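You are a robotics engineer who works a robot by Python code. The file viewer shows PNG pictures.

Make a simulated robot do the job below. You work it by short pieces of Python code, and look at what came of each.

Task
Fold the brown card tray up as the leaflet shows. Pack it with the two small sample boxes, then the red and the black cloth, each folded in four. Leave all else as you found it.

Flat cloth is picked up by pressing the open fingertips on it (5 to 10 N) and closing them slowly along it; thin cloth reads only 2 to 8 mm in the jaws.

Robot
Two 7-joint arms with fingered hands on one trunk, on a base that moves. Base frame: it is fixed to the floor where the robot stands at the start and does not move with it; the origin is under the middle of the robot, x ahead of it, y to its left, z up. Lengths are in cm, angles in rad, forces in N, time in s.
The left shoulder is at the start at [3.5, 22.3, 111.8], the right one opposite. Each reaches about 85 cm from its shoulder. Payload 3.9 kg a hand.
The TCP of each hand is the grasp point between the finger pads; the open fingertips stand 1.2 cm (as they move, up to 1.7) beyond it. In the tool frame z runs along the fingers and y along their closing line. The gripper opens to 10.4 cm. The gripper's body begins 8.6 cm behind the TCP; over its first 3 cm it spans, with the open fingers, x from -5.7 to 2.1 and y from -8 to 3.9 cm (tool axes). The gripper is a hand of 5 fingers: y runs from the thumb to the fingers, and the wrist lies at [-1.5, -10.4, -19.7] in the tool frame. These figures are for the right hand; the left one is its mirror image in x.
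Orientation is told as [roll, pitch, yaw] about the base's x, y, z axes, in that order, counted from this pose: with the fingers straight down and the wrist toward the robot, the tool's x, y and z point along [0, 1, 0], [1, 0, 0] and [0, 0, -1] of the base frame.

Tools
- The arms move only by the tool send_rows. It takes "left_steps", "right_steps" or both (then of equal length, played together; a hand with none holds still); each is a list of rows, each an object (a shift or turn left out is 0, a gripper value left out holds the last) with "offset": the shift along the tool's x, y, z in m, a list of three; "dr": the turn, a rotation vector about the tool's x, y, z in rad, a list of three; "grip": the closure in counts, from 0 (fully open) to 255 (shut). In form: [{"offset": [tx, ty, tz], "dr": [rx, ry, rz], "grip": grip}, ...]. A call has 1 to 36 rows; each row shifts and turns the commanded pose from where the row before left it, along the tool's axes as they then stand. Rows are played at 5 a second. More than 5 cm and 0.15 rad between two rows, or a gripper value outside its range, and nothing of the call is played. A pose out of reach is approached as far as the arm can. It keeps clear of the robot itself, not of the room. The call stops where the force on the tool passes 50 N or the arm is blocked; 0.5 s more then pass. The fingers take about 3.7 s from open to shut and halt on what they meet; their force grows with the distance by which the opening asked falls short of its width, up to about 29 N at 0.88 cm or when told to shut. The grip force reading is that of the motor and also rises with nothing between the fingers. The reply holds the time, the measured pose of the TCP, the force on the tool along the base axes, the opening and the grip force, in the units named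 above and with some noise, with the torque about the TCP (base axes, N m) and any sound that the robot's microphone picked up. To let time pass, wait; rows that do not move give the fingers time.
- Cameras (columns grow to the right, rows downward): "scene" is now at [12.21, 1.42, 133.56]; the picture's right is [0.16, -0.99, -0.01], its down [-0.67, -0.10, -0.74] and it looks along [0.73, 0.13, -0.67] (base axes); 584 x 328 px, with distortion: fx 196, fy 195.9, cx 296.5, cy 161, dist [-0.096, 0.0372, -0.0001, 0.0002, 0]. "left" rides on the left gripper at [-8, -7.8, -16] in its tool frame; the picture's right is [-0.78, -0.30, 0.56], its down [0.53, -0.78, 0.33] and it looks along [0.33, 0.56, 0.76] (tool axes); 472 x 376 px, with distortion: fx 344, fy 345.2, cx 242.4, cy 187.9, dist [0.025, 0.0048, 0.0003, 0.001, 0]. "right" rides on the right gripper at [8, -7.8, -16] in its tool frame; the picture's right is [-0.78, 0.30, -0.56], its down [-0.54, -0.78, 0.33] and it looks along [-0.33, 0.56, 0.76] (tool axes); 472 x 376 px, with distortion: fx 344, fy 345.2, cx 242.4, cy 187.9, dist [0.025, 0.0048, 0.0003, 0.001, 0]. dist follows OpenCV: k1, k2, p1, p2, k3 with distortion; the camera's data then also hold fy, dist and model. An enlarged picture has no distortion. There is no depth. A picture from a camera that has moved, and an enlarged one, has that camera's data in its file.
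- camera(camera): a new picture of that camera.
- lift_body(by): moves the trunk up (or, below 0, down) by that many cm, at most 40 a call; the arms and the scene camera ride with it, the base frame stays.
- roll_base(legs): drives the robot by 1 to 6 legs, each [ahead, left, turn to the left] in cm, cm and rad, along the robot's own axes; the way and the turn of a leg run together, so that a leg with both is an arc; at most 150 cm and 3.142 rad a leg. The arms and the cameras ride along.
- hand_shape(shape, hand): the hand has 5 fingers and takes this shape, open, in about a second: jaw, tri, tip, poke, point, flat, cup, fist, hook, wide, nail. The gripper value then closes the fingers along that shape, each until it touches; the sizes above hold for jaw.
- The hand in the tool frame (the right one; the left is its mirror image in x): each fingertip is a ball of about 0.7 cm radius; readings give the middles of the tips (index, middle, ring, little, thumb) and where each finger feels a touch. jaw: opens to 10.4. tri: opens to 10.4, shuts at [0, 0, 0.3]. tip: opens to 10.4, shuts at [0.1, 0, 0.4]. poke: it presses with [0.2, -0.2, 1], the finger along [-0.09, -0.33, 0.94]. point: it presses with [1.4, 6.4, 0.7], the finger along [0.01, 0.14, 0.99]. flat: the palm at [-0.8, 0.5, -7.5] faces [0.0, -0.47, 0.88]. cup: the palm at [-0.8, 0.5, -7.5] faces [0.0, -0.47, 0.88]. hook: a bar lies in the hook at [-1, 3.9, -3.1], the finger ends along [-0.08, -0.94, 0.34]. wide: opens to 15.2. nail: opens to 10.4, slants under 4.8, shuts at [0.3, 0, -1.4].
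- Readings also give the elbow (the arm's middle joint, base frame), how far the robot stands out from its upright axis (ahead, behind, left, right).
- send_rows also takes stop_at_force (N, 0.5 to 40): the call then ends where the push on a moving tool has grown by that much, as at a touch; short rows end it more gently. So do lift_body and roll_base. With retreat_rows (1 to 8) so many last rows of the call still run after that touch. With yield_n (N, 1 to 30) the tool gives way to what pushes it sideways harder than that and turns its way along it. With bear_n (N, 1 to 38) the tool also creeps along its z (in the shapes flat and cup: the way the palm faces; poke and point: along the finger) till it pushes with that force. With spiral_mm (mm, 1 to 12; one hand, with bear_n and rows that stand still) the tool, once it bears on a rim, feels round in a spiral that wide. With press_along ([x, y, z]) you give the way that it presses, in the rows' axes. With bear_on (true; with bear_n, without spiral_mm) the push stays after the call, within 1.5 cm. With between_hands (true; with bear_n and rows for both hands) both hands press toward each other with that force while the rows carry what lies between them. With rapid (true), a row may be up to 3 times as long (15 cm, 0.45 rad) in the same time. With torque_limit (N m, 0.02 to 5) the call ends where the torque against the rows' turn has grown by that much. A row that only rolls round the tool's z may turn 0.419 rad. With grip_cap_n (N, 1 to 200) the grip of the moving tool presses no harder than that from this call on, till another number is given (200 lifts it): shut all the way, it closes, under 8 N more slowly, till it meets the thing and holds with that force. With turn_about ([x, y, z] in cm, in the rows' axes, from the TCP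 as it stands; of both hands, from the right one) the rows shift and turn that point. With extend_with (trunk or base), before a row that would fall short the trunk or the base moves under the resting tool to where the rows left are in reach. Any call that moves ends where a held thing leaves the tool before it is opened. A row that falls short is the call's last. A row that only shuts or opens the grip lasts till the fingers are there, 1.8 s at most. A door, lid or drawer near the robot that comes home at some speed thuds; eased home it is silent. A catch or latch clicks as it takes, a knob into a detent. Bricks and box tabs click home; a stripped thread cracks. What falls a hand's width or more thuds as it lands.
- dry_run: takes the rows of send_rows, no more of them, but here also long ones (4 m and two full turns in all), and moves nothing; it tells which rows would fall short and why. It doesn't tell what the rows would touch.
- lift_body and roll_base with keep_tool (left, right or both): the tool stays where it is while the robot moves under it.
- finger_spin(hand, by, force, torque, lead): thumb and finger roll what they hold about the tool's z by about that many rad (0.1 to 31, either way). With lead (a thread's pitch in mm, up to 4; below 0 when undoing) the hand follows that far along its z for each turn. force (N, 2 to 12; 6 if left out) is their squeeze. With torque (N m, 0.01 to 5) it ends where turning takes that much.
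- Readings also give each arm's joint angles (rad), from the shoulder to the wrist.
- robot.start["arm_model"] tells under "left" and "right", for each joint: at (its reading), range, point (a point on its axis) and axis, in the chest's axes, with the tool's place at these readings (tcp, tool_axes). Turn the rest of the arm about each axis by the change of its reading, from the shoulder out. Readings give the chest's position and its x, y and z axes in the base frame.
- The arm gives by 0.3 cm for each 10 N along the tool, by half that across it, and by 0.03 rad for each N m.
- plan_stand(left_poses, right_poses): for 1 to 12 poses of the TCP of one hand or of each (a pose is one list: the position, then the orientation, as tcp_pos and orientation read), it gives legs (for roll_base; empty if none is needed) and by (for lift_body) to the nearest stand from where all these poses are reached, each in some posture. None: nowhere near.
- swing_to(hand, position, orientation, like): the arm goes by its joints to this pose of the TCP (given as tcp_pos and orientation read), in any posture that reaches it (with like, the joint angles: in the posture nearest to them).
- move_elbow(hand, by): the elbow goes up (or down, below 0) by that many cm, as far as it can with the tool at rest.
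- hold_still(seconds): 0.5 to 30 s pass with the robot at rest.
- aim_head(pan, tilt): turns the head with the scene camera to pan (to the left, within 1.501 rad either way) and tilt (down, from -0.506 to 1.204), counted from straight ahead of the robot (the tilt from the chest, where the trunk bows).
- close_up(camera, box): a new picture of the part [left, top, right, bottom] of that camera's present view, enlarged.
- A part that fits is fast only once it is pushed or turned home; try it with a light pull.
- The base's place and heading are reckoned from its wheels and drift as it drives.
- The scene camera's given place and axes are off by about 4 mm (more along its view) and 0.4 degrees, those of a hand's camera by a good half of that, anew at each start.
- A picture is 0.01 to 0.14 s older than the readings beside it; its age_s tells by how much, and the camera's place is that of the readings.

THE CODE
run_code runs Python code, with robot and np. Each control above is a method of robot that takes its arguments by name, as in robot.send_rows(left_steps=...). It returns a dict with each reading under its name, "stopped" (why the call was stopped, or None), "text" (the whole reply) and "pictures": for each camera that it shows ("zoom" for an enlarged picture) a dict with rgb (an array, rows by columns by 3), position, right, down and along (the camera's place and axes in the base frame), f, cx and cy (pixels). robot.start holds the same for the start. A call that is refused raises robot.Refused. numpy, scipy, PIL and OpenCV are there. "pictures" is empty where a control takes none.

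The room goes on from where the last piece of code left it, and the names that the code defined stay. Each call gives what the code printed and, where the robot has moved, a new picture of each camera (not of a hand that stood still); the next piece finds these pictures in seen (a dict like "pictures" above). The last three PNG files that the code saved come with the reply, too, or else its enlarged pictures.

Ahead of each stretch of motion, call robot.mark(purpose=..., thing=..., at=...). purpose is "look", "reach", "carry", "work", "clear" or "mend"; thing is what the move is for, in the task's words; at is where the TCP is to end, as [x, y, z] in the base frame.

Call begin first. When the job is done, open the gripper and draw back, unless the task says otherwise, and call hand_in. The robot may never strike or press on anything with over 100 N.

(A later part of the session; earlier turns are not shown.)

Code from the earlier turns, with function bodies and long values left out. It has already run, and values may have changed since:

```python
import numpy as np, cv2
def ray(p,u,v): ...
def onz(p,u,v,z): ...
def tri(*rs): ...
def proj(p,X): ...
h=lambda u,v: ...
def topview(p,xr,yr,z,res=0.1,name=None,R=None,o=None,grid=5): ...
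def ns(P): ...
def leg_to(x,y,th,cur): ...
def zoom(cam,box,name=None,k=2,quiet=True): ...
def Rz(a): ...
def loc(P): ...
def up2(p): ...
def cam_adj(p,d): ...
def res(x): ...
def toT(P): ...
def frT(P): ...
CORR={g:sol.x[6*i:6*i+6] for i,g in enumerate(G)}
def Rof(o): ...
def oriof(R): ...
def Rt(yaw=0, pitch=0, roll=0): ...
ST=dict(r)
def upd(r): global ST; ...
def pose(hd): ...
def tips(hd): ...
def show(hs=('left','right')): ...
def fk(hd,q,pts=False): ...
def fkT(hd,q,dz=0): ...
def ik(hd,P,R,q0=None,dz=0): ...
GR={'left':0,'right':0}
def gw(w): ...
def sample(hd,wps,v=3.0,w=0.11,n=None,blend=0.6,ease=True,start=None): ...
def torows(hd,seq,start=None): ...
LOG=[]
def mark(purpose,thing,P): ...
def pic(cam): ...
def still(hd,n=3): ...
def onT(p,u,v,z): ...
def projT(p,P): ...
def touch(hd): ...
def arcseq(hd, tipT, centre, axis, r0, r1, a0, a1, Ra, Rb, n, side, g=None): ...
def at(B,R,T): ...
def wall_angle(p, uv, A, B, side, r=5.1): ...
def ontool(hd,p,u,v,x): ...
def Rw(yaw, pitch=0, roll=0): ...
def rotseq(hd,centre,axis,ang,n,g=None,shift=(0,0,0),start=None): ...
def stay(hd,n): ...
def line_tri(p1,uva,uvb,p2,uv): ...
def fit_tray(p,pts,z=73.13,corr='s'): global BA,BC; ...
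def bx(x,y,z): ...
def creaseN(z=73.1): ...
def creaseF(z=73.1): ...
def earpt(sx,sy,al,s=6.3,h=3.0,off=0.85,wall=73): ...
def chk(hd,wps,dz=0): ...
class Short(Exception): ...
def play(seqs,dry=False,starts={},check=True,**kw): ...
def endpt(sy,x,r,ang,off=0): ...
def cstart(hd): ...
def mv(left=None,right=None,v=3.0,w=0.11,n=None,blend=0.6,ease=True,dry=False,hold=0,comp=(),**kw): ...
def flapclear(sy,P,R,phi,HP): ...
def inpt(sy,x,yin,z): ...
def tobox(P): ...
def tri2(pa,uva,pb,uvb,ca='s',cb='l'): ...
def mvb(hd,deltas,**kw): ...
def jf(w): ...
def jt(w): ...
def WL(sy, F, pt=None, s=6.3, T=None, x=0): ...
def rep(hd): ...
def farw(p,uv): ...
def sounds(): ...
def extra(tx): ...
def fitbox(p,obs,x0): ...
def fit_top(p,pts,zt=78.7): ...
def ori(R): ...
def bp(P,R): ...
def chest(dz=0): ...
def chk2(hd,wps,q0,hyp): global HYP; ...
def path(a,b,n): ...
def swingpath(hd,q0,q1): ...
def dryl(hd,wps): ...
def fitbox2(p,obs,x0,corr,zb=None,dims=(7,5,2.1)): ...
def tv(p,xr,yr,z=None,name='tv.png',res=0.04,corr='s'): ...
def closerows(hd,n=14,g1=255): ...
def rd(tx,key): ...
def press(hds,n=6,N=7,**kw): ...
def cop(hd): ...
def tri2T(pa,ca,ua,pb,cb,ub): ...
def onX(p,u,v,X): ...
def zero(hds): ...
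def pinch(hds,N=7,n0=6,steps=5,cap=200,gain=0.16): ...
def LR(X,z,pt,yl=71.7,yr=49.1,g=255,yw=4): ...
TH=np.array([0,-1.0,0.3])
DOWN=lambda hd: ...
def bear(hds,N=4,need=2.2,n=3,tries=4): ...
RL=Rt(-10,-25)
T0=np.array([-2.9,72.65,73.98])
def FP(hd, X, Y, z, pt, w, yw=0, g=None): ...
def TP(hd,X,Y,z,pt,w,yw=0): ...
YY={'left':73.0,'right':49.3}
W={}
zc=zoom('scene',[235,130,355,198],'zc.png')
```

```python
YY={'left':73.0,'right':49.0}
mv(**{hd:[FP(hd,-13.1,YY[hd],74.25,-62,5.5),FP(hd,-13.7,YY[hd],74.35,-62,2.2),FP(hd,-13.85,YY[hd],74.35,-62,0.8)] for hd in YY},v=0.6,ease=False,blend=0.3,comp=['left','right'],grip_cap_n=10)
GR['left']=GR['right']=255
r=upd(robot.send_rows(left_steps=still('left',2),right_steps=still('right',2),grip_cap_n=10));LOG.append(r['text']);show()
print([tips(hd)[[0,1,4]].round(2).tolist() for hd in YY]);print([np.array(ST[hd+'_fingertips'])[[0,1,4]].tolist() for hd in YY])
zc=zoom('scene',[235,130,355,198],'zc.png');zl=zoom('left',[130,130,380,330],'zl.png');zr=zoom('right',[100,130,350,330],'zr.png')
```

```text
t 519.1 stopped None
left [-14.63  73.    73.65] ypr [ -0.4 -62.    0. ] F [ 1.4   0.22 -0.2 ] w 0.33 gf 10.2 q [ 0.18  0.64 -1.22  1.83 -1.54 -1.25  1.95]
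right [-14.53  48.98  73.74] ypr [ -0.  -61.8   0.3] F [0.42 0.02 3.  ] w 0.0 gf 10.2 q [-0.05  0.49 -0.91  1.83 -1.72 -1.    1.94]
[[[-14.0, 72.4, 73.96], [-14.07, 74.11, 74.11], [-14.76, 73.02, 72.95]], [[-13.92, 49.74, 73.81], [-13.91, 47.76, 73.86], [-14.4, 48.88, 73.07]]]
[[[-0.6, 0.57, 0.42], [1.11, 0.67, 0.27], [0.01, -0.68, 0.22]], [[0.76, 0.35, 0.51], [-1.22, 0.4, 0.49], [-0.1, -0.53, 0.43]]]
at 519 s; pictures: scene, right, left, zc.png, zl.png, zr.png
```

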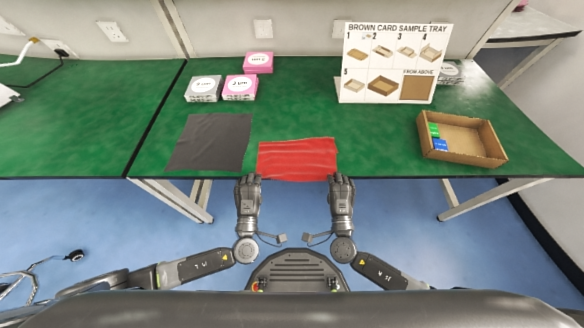

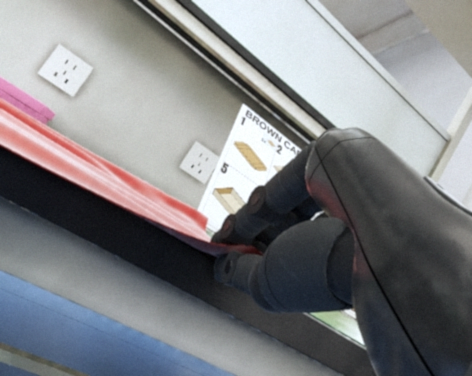

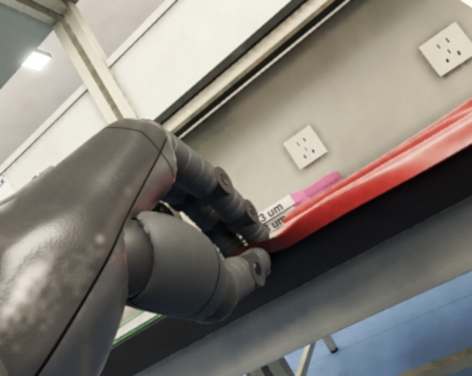

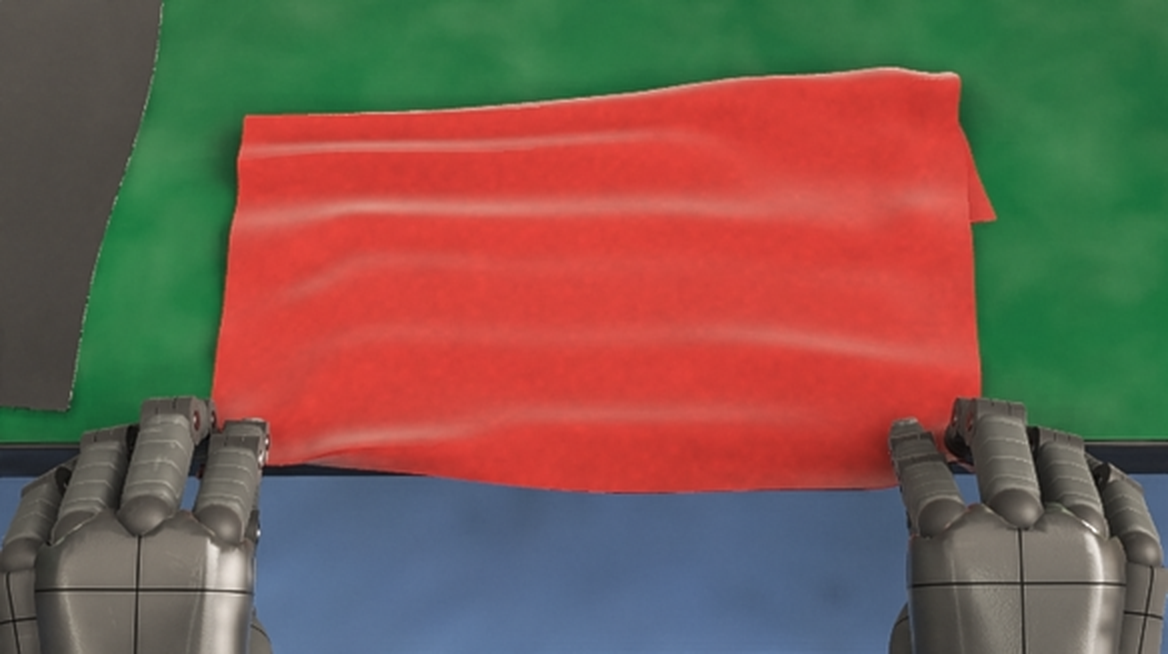

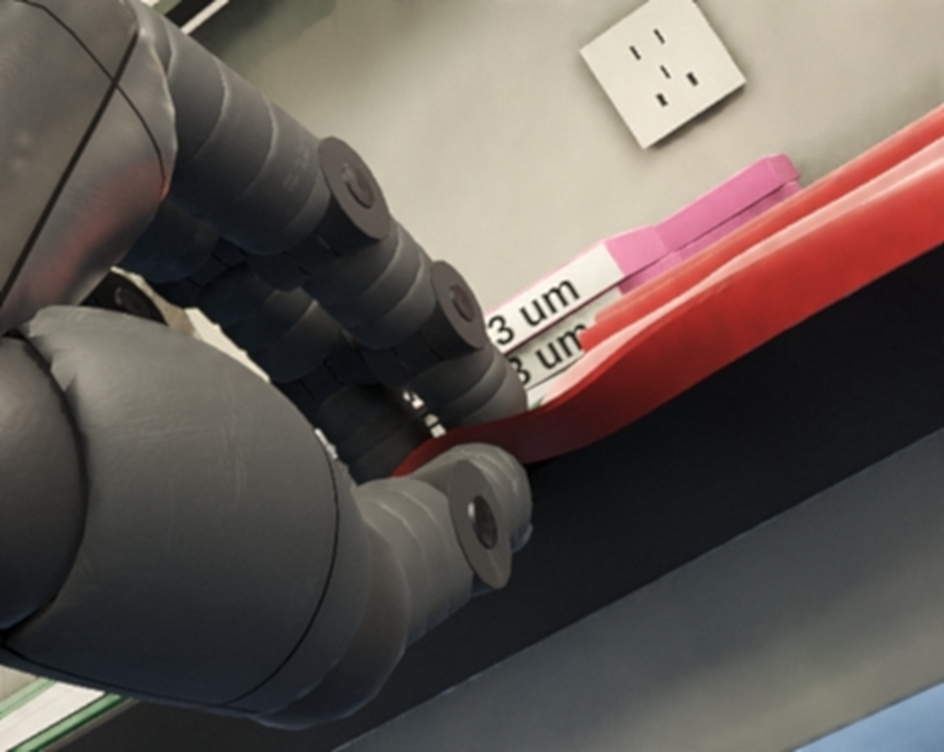

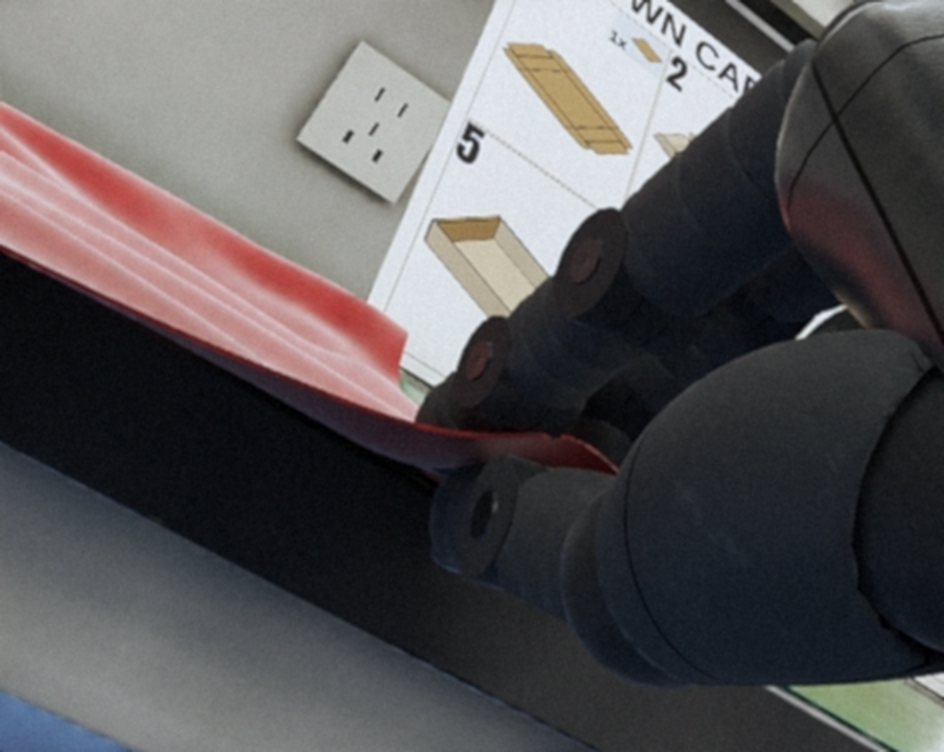

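```python
def LR(X,z,pt,yl=73.0,yr=49.0,g=255,yw=0): return ([X,yl,z],Rt(-yw,pt,0),g),([X,yr,z],Rt(yw,pt,0),g)
def mv2(W,**kw): return mv(left=[w[0] for w in W],right=[w[1] for w in W],**kw)
mark('work','red cloth',[-6,49,102.5])
mv2([LR(-14.7,76.5,-60),LR(-10,86,-40),LR(-6,96,-22),LR(-6,102.5,-15)],v=1.5,blend=1.0,hold=2);show()
zc=zoom('scene',[205,85,385,186],'zc.png')
```

```text
t 524.9 stopped None
left [ -5.93  72.91 102.55] ypr [ -0.1 -15.3   0.4] F [ 0.56  0.17 -0.5 ] w 0.33 gf 10.1 q [ 1.1   0.42 -0.64  2.22  0.43 -2.    0.84]
right [ -5.91  48.98 102.39] ypr [ -0.2 -14.8   0.1] F [0.06 0.22 0.8 ] w 0.0 gf 9.6 q [ 1.1   0.38 -0.66  2.2   0.4  -2.02  0.85]
at 525 s; pictures: scene, right, left, zc.png
```

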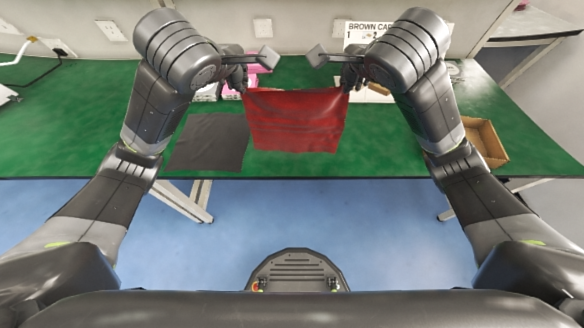

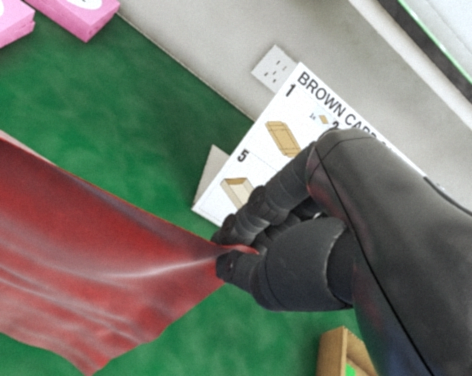

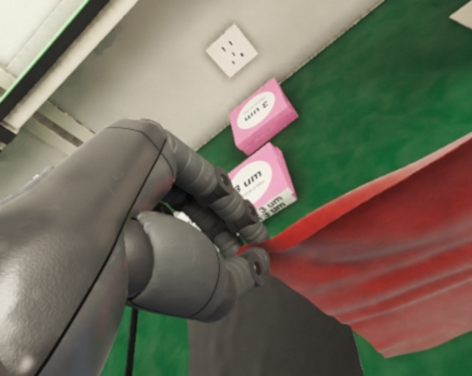

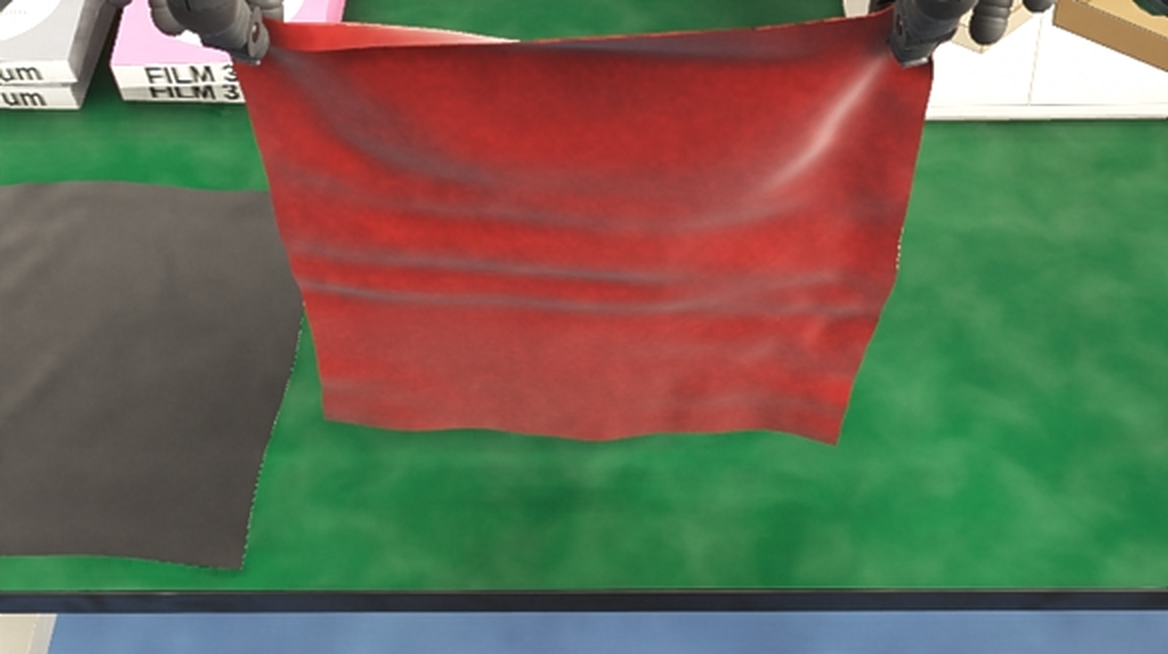

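```python
print(tri2T(zc,'s',(324,420),seen['left'],'l',(385,357)),tri2T(zc,'s',(837,444),seen['right'],'r',(88,377)))
mark('work','red cloth',[7,49,87.5])
mv2([LR(-6.3,100.6,-15),LR(-4.5,98.5,-15),LR(7,87.8,-15)],v=1.1,blend=0.7,hold=1);show()
zc=zoom('scene',[220,100,370,185],'zc.png');tv(zc,(-17,15),(42,80));
```

```text
(array([-4.64, 75.24, 75.98]), 0.02) (array([-7.  , 47.43, 76.99]), 0.0)
t 530.0 stopped None
left [ 6.87 72.98 87.74] ypr [  0.  -14.7  -0.1] F [ 0.48  0.24 -0.3 ] w 0.33 gf 10.5 q [ 0.93  0.43 -0.78  1.72  0.26 -1.37  0.79]
right [ 7.01 49.03 87.79] ypr [  0.3 -15.2   0.1] F [-0.01  0.14  0.9 ] w 0.0 gf 10.2 q [ 0.94  0.4  -0.81  1.71  0.24 -1.37  0.81]
at 530 s; pictures: scene, right, left, zc.png, tv.png
```

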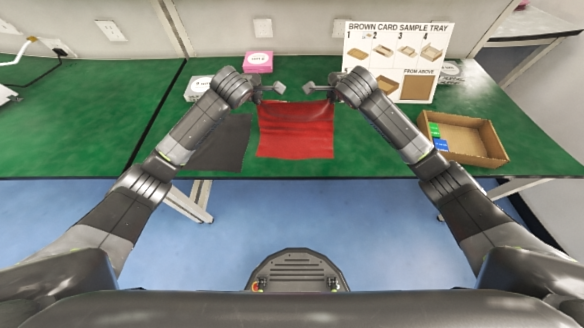

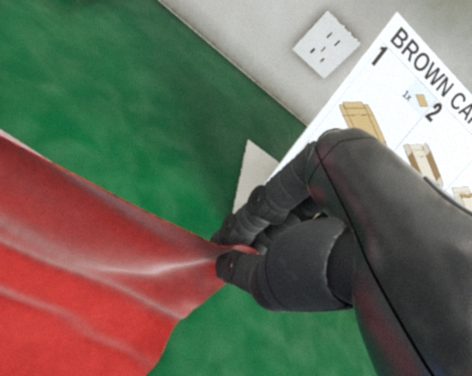

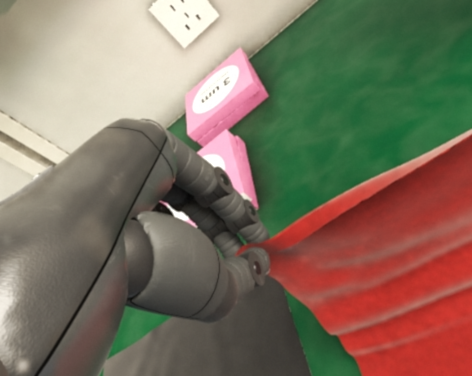

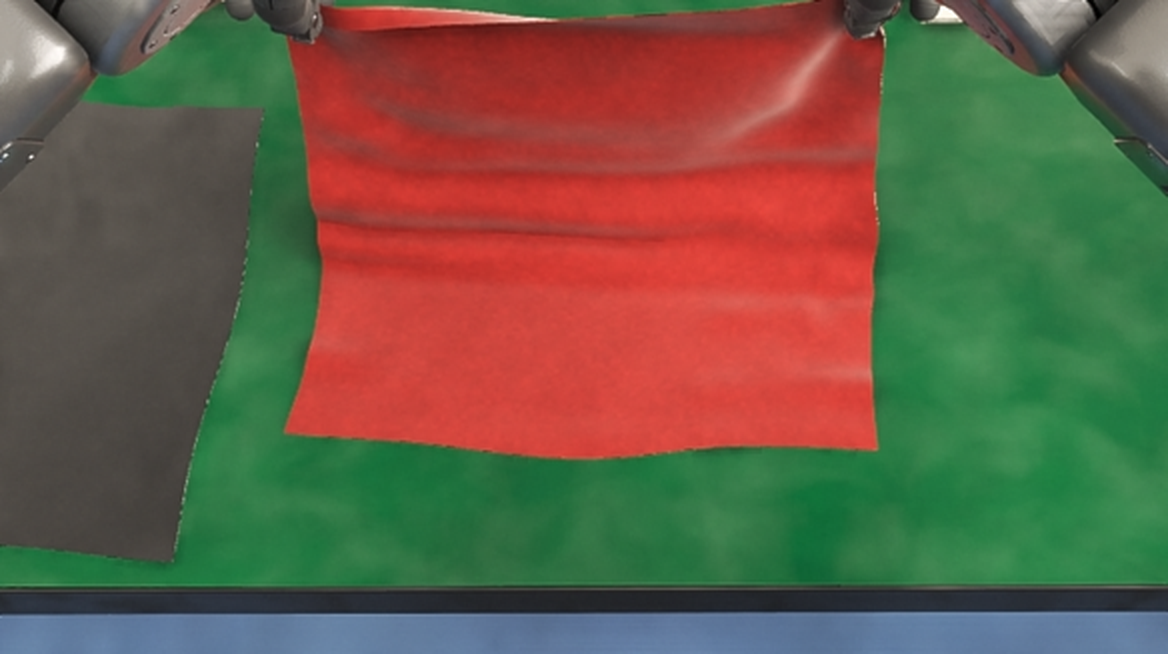

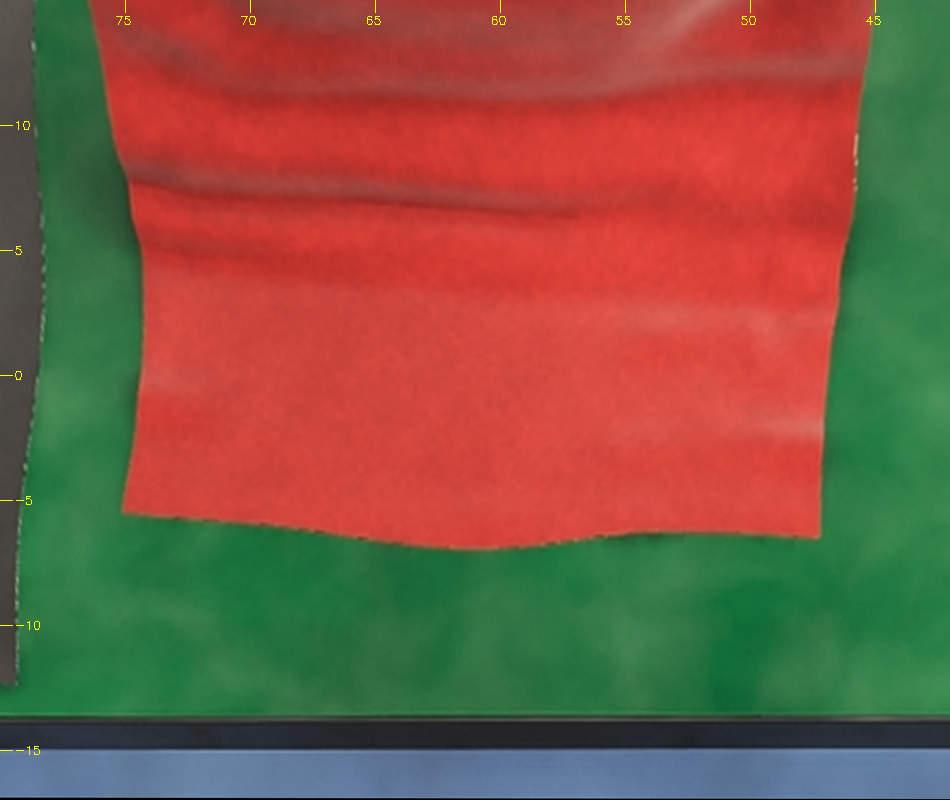

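```python
def LR2(Xl,Xr,z,pt,yl=73.0,yr=49.0,g=255): return ([Xl,yl,z],Rt(0,pt,0),g),([Xr,yr,z],Rt(0,pt,0),g)
mark('work','red cloth',[-4.7,49.1,75.4])
mv2([LR2(9.6,9.2,85,-15),LR2(8,7.6,84.3,-18),LR2(3.2,2.8,82.8,-24),LR2(-1.6,-2.1,79,-30),LR2(-4.1,-4.7,75.5,-35,72.9,49.1)],v=1.0,blend=0.8,hold=1);show()
zc=zoom('scene',[220,112,370,197],'zc.png');zoom('left',[180,170,430,370],'zl.png');zoom('right',[50,170,300,370],'zr.png')
```

```text
t 535.8 stopped None
left [-4.01 72.85 75.55] ypr [ -0.  -34.8  -0.1] F [0.7  0.18 0.  ] w 0.33 gf 9.6 q [ 0.37  0.56 -0.9   1.95 -0.57 -1.03  1.25]
right [-4.75 49.04 75.48] ypr [ -0.1 -35.   -0.3] F [ 0.22 -0.2   1.  ] w 0.0 gf 10.1 q [ 0.39  0.54 -0.97  1.96 -0.6  -1.09  1.28]
at 536 s; pictures: scene, right, left, zc.png, zl.png, zr.png
```

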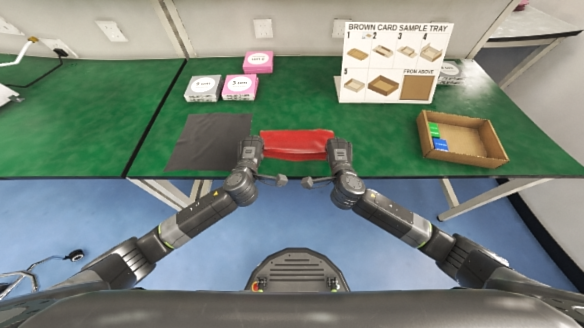

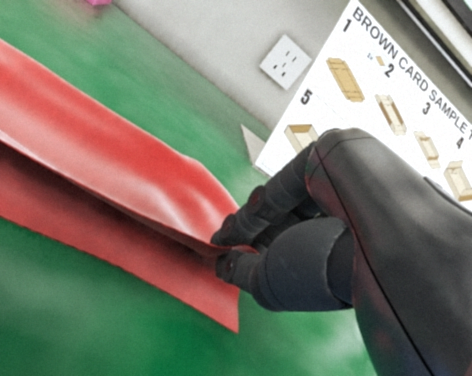

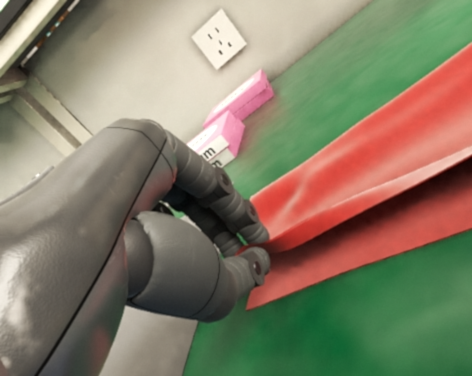

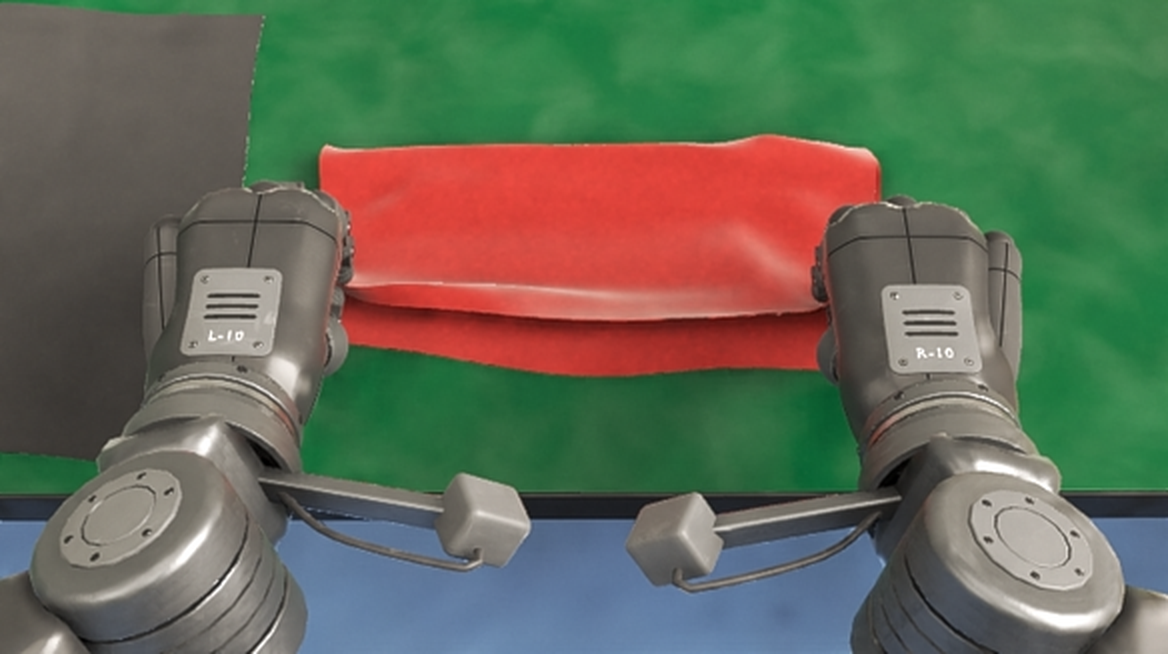

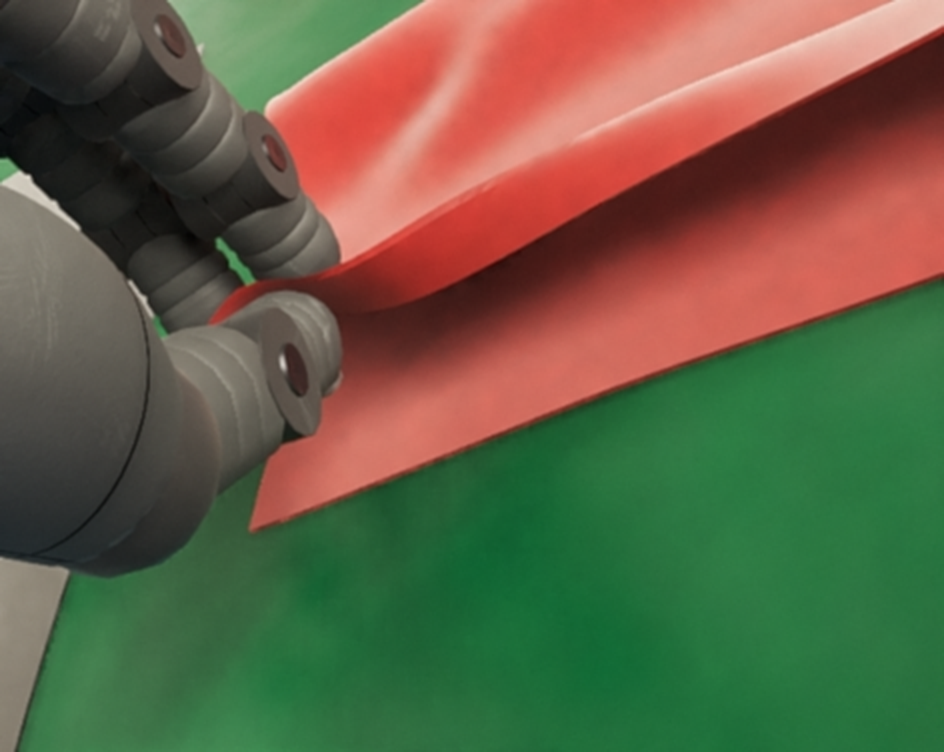

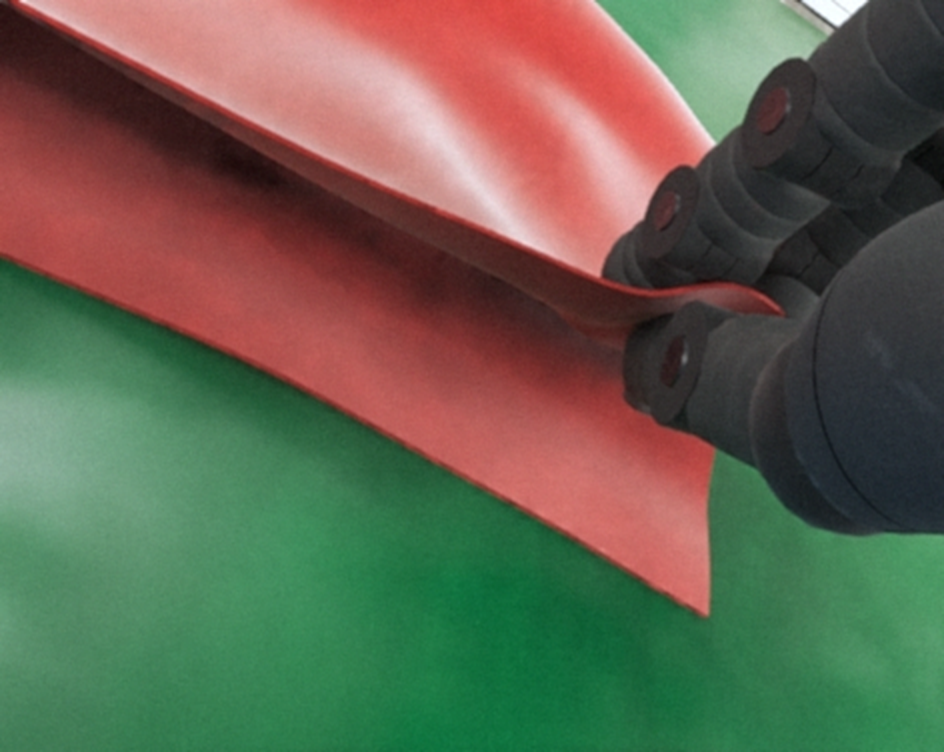

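```python
cl=onT(cam_adj(seen['left'],CORR['l']),247,310,73.15);cr=onT(cam_adj(seen['right'],CORR['r']),238,333,73.15);print(cl,cr)
pl,Rl=pose('left');pr_,Rr=pose('right')
dl=np.clip(cl[0]+1.3-pl[0],-1.5,0);dr=np.clip(cr[0]+1.9-pr_[0],-1.5,0);print(dl,dr)
if min(dl,dr)<-0.4: mv(left=[(pl+[dl,0,-0.1],Rl,255)],right=[(pr_+[dr,0,0],Rr,255)],n=3);pl,Rl=pose('left');pr_,Rr=pose('right')
mark('clear','red cloth',[-10,40,84])
play({'left':[(pl,Rl,gw(1.9))],'right':[(pr_,Rr,gw(1.9))]})
mv(left=[(pl+[-2.5,0.2,0.3],Rl,gw(2.2)),(pl+[-5.5,1.5,2.5],Rl,gw(3)),([-12,84,84],Rt(-15,-25),gw(5))],right=[(pr_+[-2.5,-0.2,0.3],Rr,gw(2.2)),(pr_+[-5,-1.5,2.5],Rr,gw(3)),([-8,42,82],Rt(30,-15),gw(6))],v=1.4,blend=0.7);show()
zc=zoom('scene',[220,112,370,197],'zc.png');tv(zc,(-17,15),(42,80));
```

```text
[-5.38 74.9  73.15] [-7.42 47.01 73.15]
-0.06831333700241426 -0.7736867363977336
t 541.6 stopped None
left [-12.15  83.96  84.01] ypr [-14.7 -25.4   0. ] F [ 0.56  0.17 -0.4 ] w 4.95 gf 0.1 q [ 0.31  1.28 -0.72  2.37  0.04 -0.77  1.2 ]
right [-8.01 42.01 81.98] ypr [ 30.2 -14.8   0. ] F [0.2  0.22 0.9 ] w 5.9 gf 0.2 q [ 0.79  1.09 -1.03  2.13  0.65 -0.75  0.63]
at 542 s; pictures: scene, right, left, zc.png, tv.png
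```

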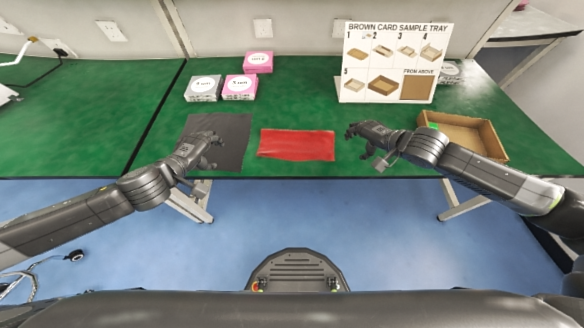

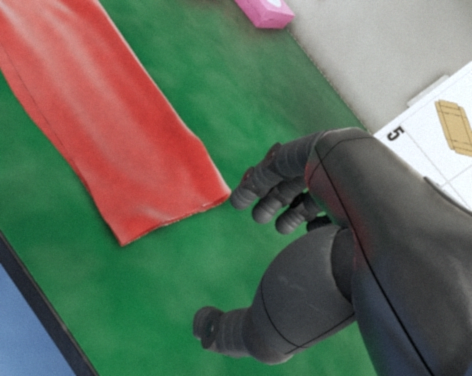

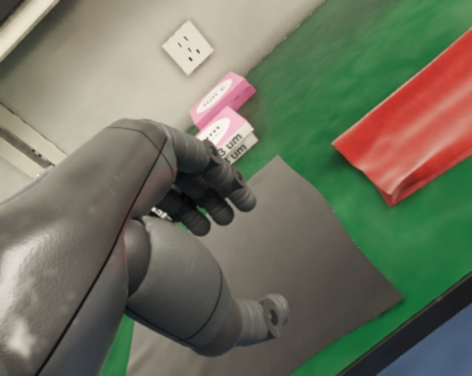

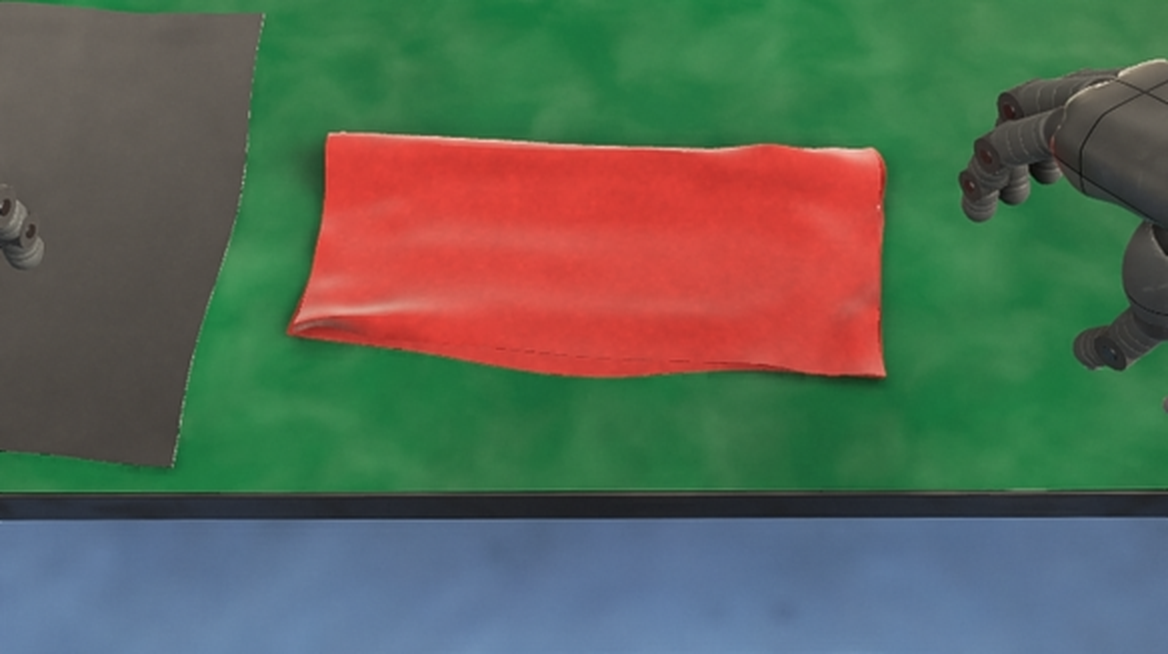

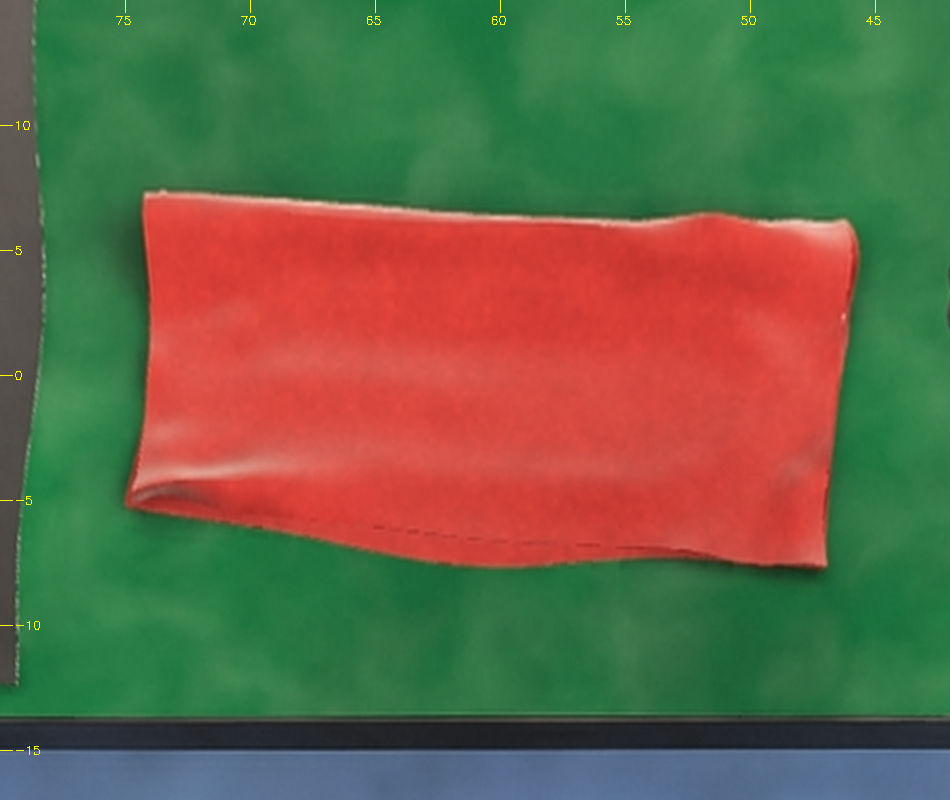

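```python
RR=Rt(86.5,-0.5);PR=np.array([-1.2,60.4,74.9])
mark('reach','red cloth',PR)
Wr=[([-4,53,81],Rt(62,-6),gw(8.5)),(PR+[0,0,2.5],RR,gw(10)),(PR,RR,None)]
dryl('right',Wr+[([-1.7,56,74.3],Rt(43)),([-2.3,52,74.3],Rt(0))])
mv(right=Wr,v=2.0,w=0.12,blend=0.6,hold=1)
zero(['right']);mv(right=[(PR+[0,0,-0.5],RR,None)],n=2);press(['right'],6,7);show()
zc=zoom('scene',[220,112,370,197],'zc.png')
```

```text
every row is in reach
right fingertips at the last pose, as now bent (base frame): [[89.7, -36.0, 73.9], [90.9, -37.3, 73.9], [92.0, -38.5, 74.3], [93.1, -39.4, 75.5], [84.6, -41.4, 74.0]]
right F [-0.7 -0.5  6.2] centre of push (tool x,y) [-1.2  2.3]
t 547.7 stopped None
left [-12.13  84.04  83.95] ypr [-14.7 -25.4   0. ] F [ 0.62  0.25 -0.3 ] w 4.95 gf 0.0 q [ 0.31  1.28 -0.72  2.37  0.04 -0.77  1.2 ]
right [-1.21 60.38 74.12] ypr [86.4 -0.7 -0.1] F [-0.56 -0.03  7.1 ] w 9.55 gf 0.1 q [ 1.17  0.32 -1.29  1.14  1.6  -1.01 -0.9 ]
at 548 s; pictures: scene, right, zc.png
```

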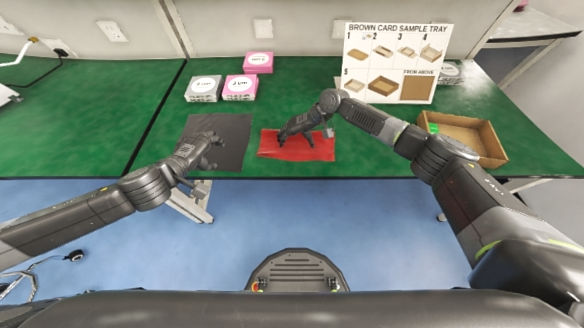

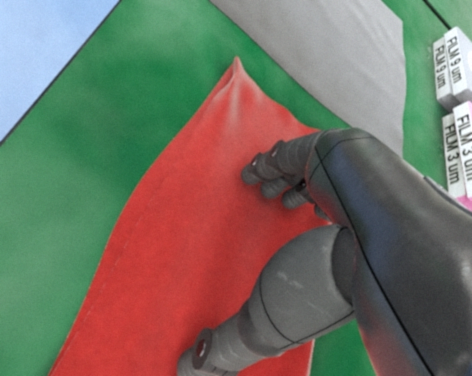

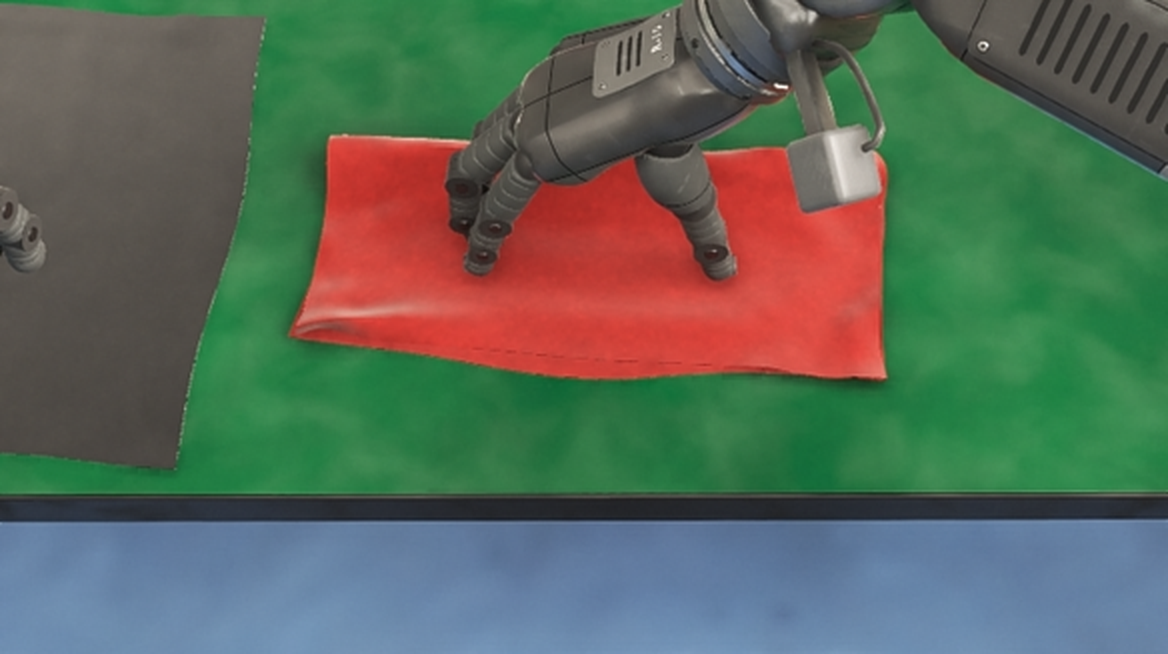

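```python
p,R=pose('right')
mark('work','red cloth',[-2.1,53,p[2]])
mv(right=[([-0.8,56,p[2]],Rt(40,-0.9),None),([-1.2,53.3,p[2]],Rt(5,-0.9),None),([-2.1,53,p[2]],Rt(0,-0.9),None)],v=0.8,w=0.09,bear_n=7);show();cop('right')
zc=zoom('scene',[240,112,390,197],'zc.png');tv(zc,(-20,15),(38,72));
```

```text
t 551.9 stopped None
left [-12.15  84.04  83.97] ypr [-14.7 -25.4   0. ] F [ 0.62  0.39 -0.3 ] w 4.95 gf 0.2 q [ 0.31  1.28 -0.72  2.37  0.04 -0.77  1.2 ]
right [-2.09 53.05 74.13] ypr [ 0.4 -1.   0. ] F [1.08 0.91 6.7 ] w 9.02 gf 0.0 q [ 0.93  0.45 -1.19  1.7   0.34 -1.35  1.13]
right F [0.9 0.4 5.8] centre of push [0.8 2.4]
at 552 s; pictures: scene, right, zc.png, tv.png
```

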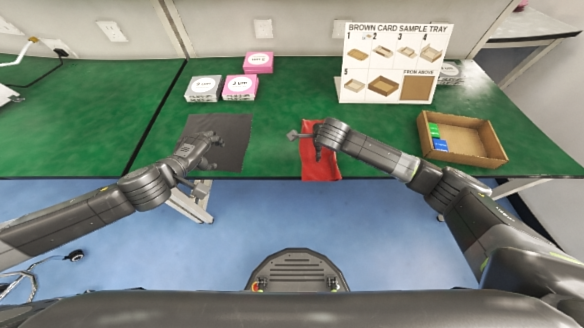

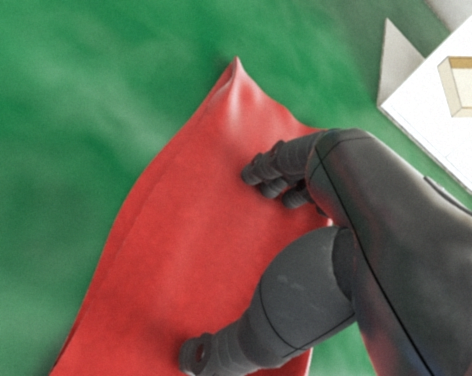

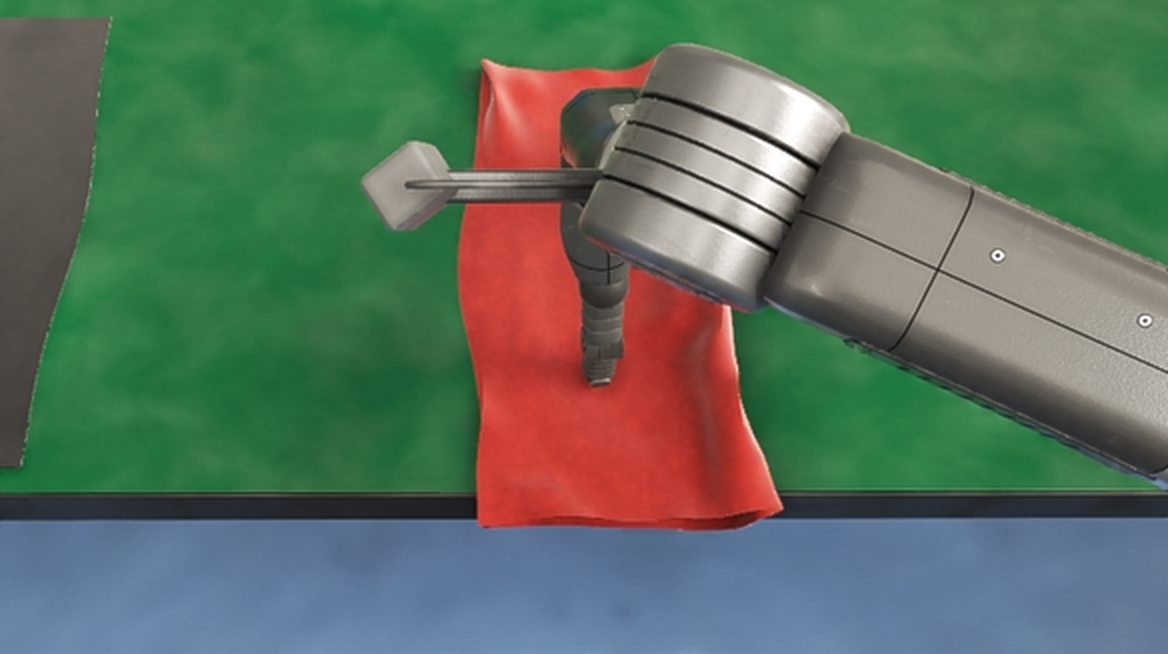

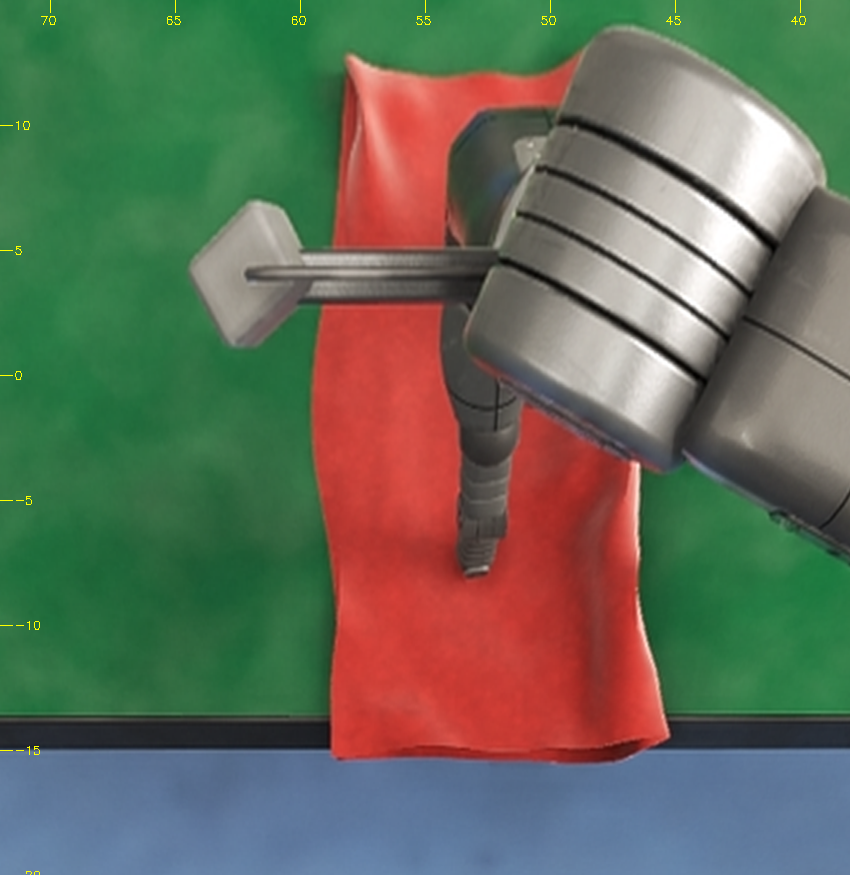

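```python
p,R=pose('right')
mv(right=[(p+[-0.8,0,0],R,None)],n=3,bear_n=6)
p,R=pose('right');Y=52.2
Wr=[(p+[-0.3,0,2.5],R,gw(9.3)),TP('right',-15,Y,76.5,-25,7),TP('right',-18.6,Y,73,-48,5),FP('right',-14.6,Y,76.2,-62,5),FP('right',-13.5,Y,75.4,-62,5)]
mark('reach','red cloth',FP('right',-13.85,Y,74.4,-62,0.8)[0])
mv(right=Wr,v=1.6,w=0.11,blend=0.5,comp=['right'],hold=1);show();print(tips('right')[[0,1,4]].round(2))
zc=zoom('scene',[260,112,380,190],'zc.png');zr=zoom('right',[100,130,350,330],'zr.png')
```

```text
t 559.8 stopped None
left [-12.18  84.04  83.99] ypr [-14.7 -25.4   0. ] F [ 0.49  0.1  -0.1 ] w 4.95 gf 0.1 q [ 0.31  1.28 -0.72  2.37  0.04 -0.77  1.21]
right [-15.33  52.24  72.79] ypr [  0.2 -61.5  -0.4] F [ 0.37 -0.33  1.  ] w 5.02 gf 0.1 q [ 0.49  0.53 -1.66  1.77 -1.34 -1.58  1.92]
[[-13.52  52.87  75.37]
 [-13.53  51.09  75.39]
 [-16.64  52.19  69.68]]
at 560 s; pictures: scene, right, zc.png, zr.png
```

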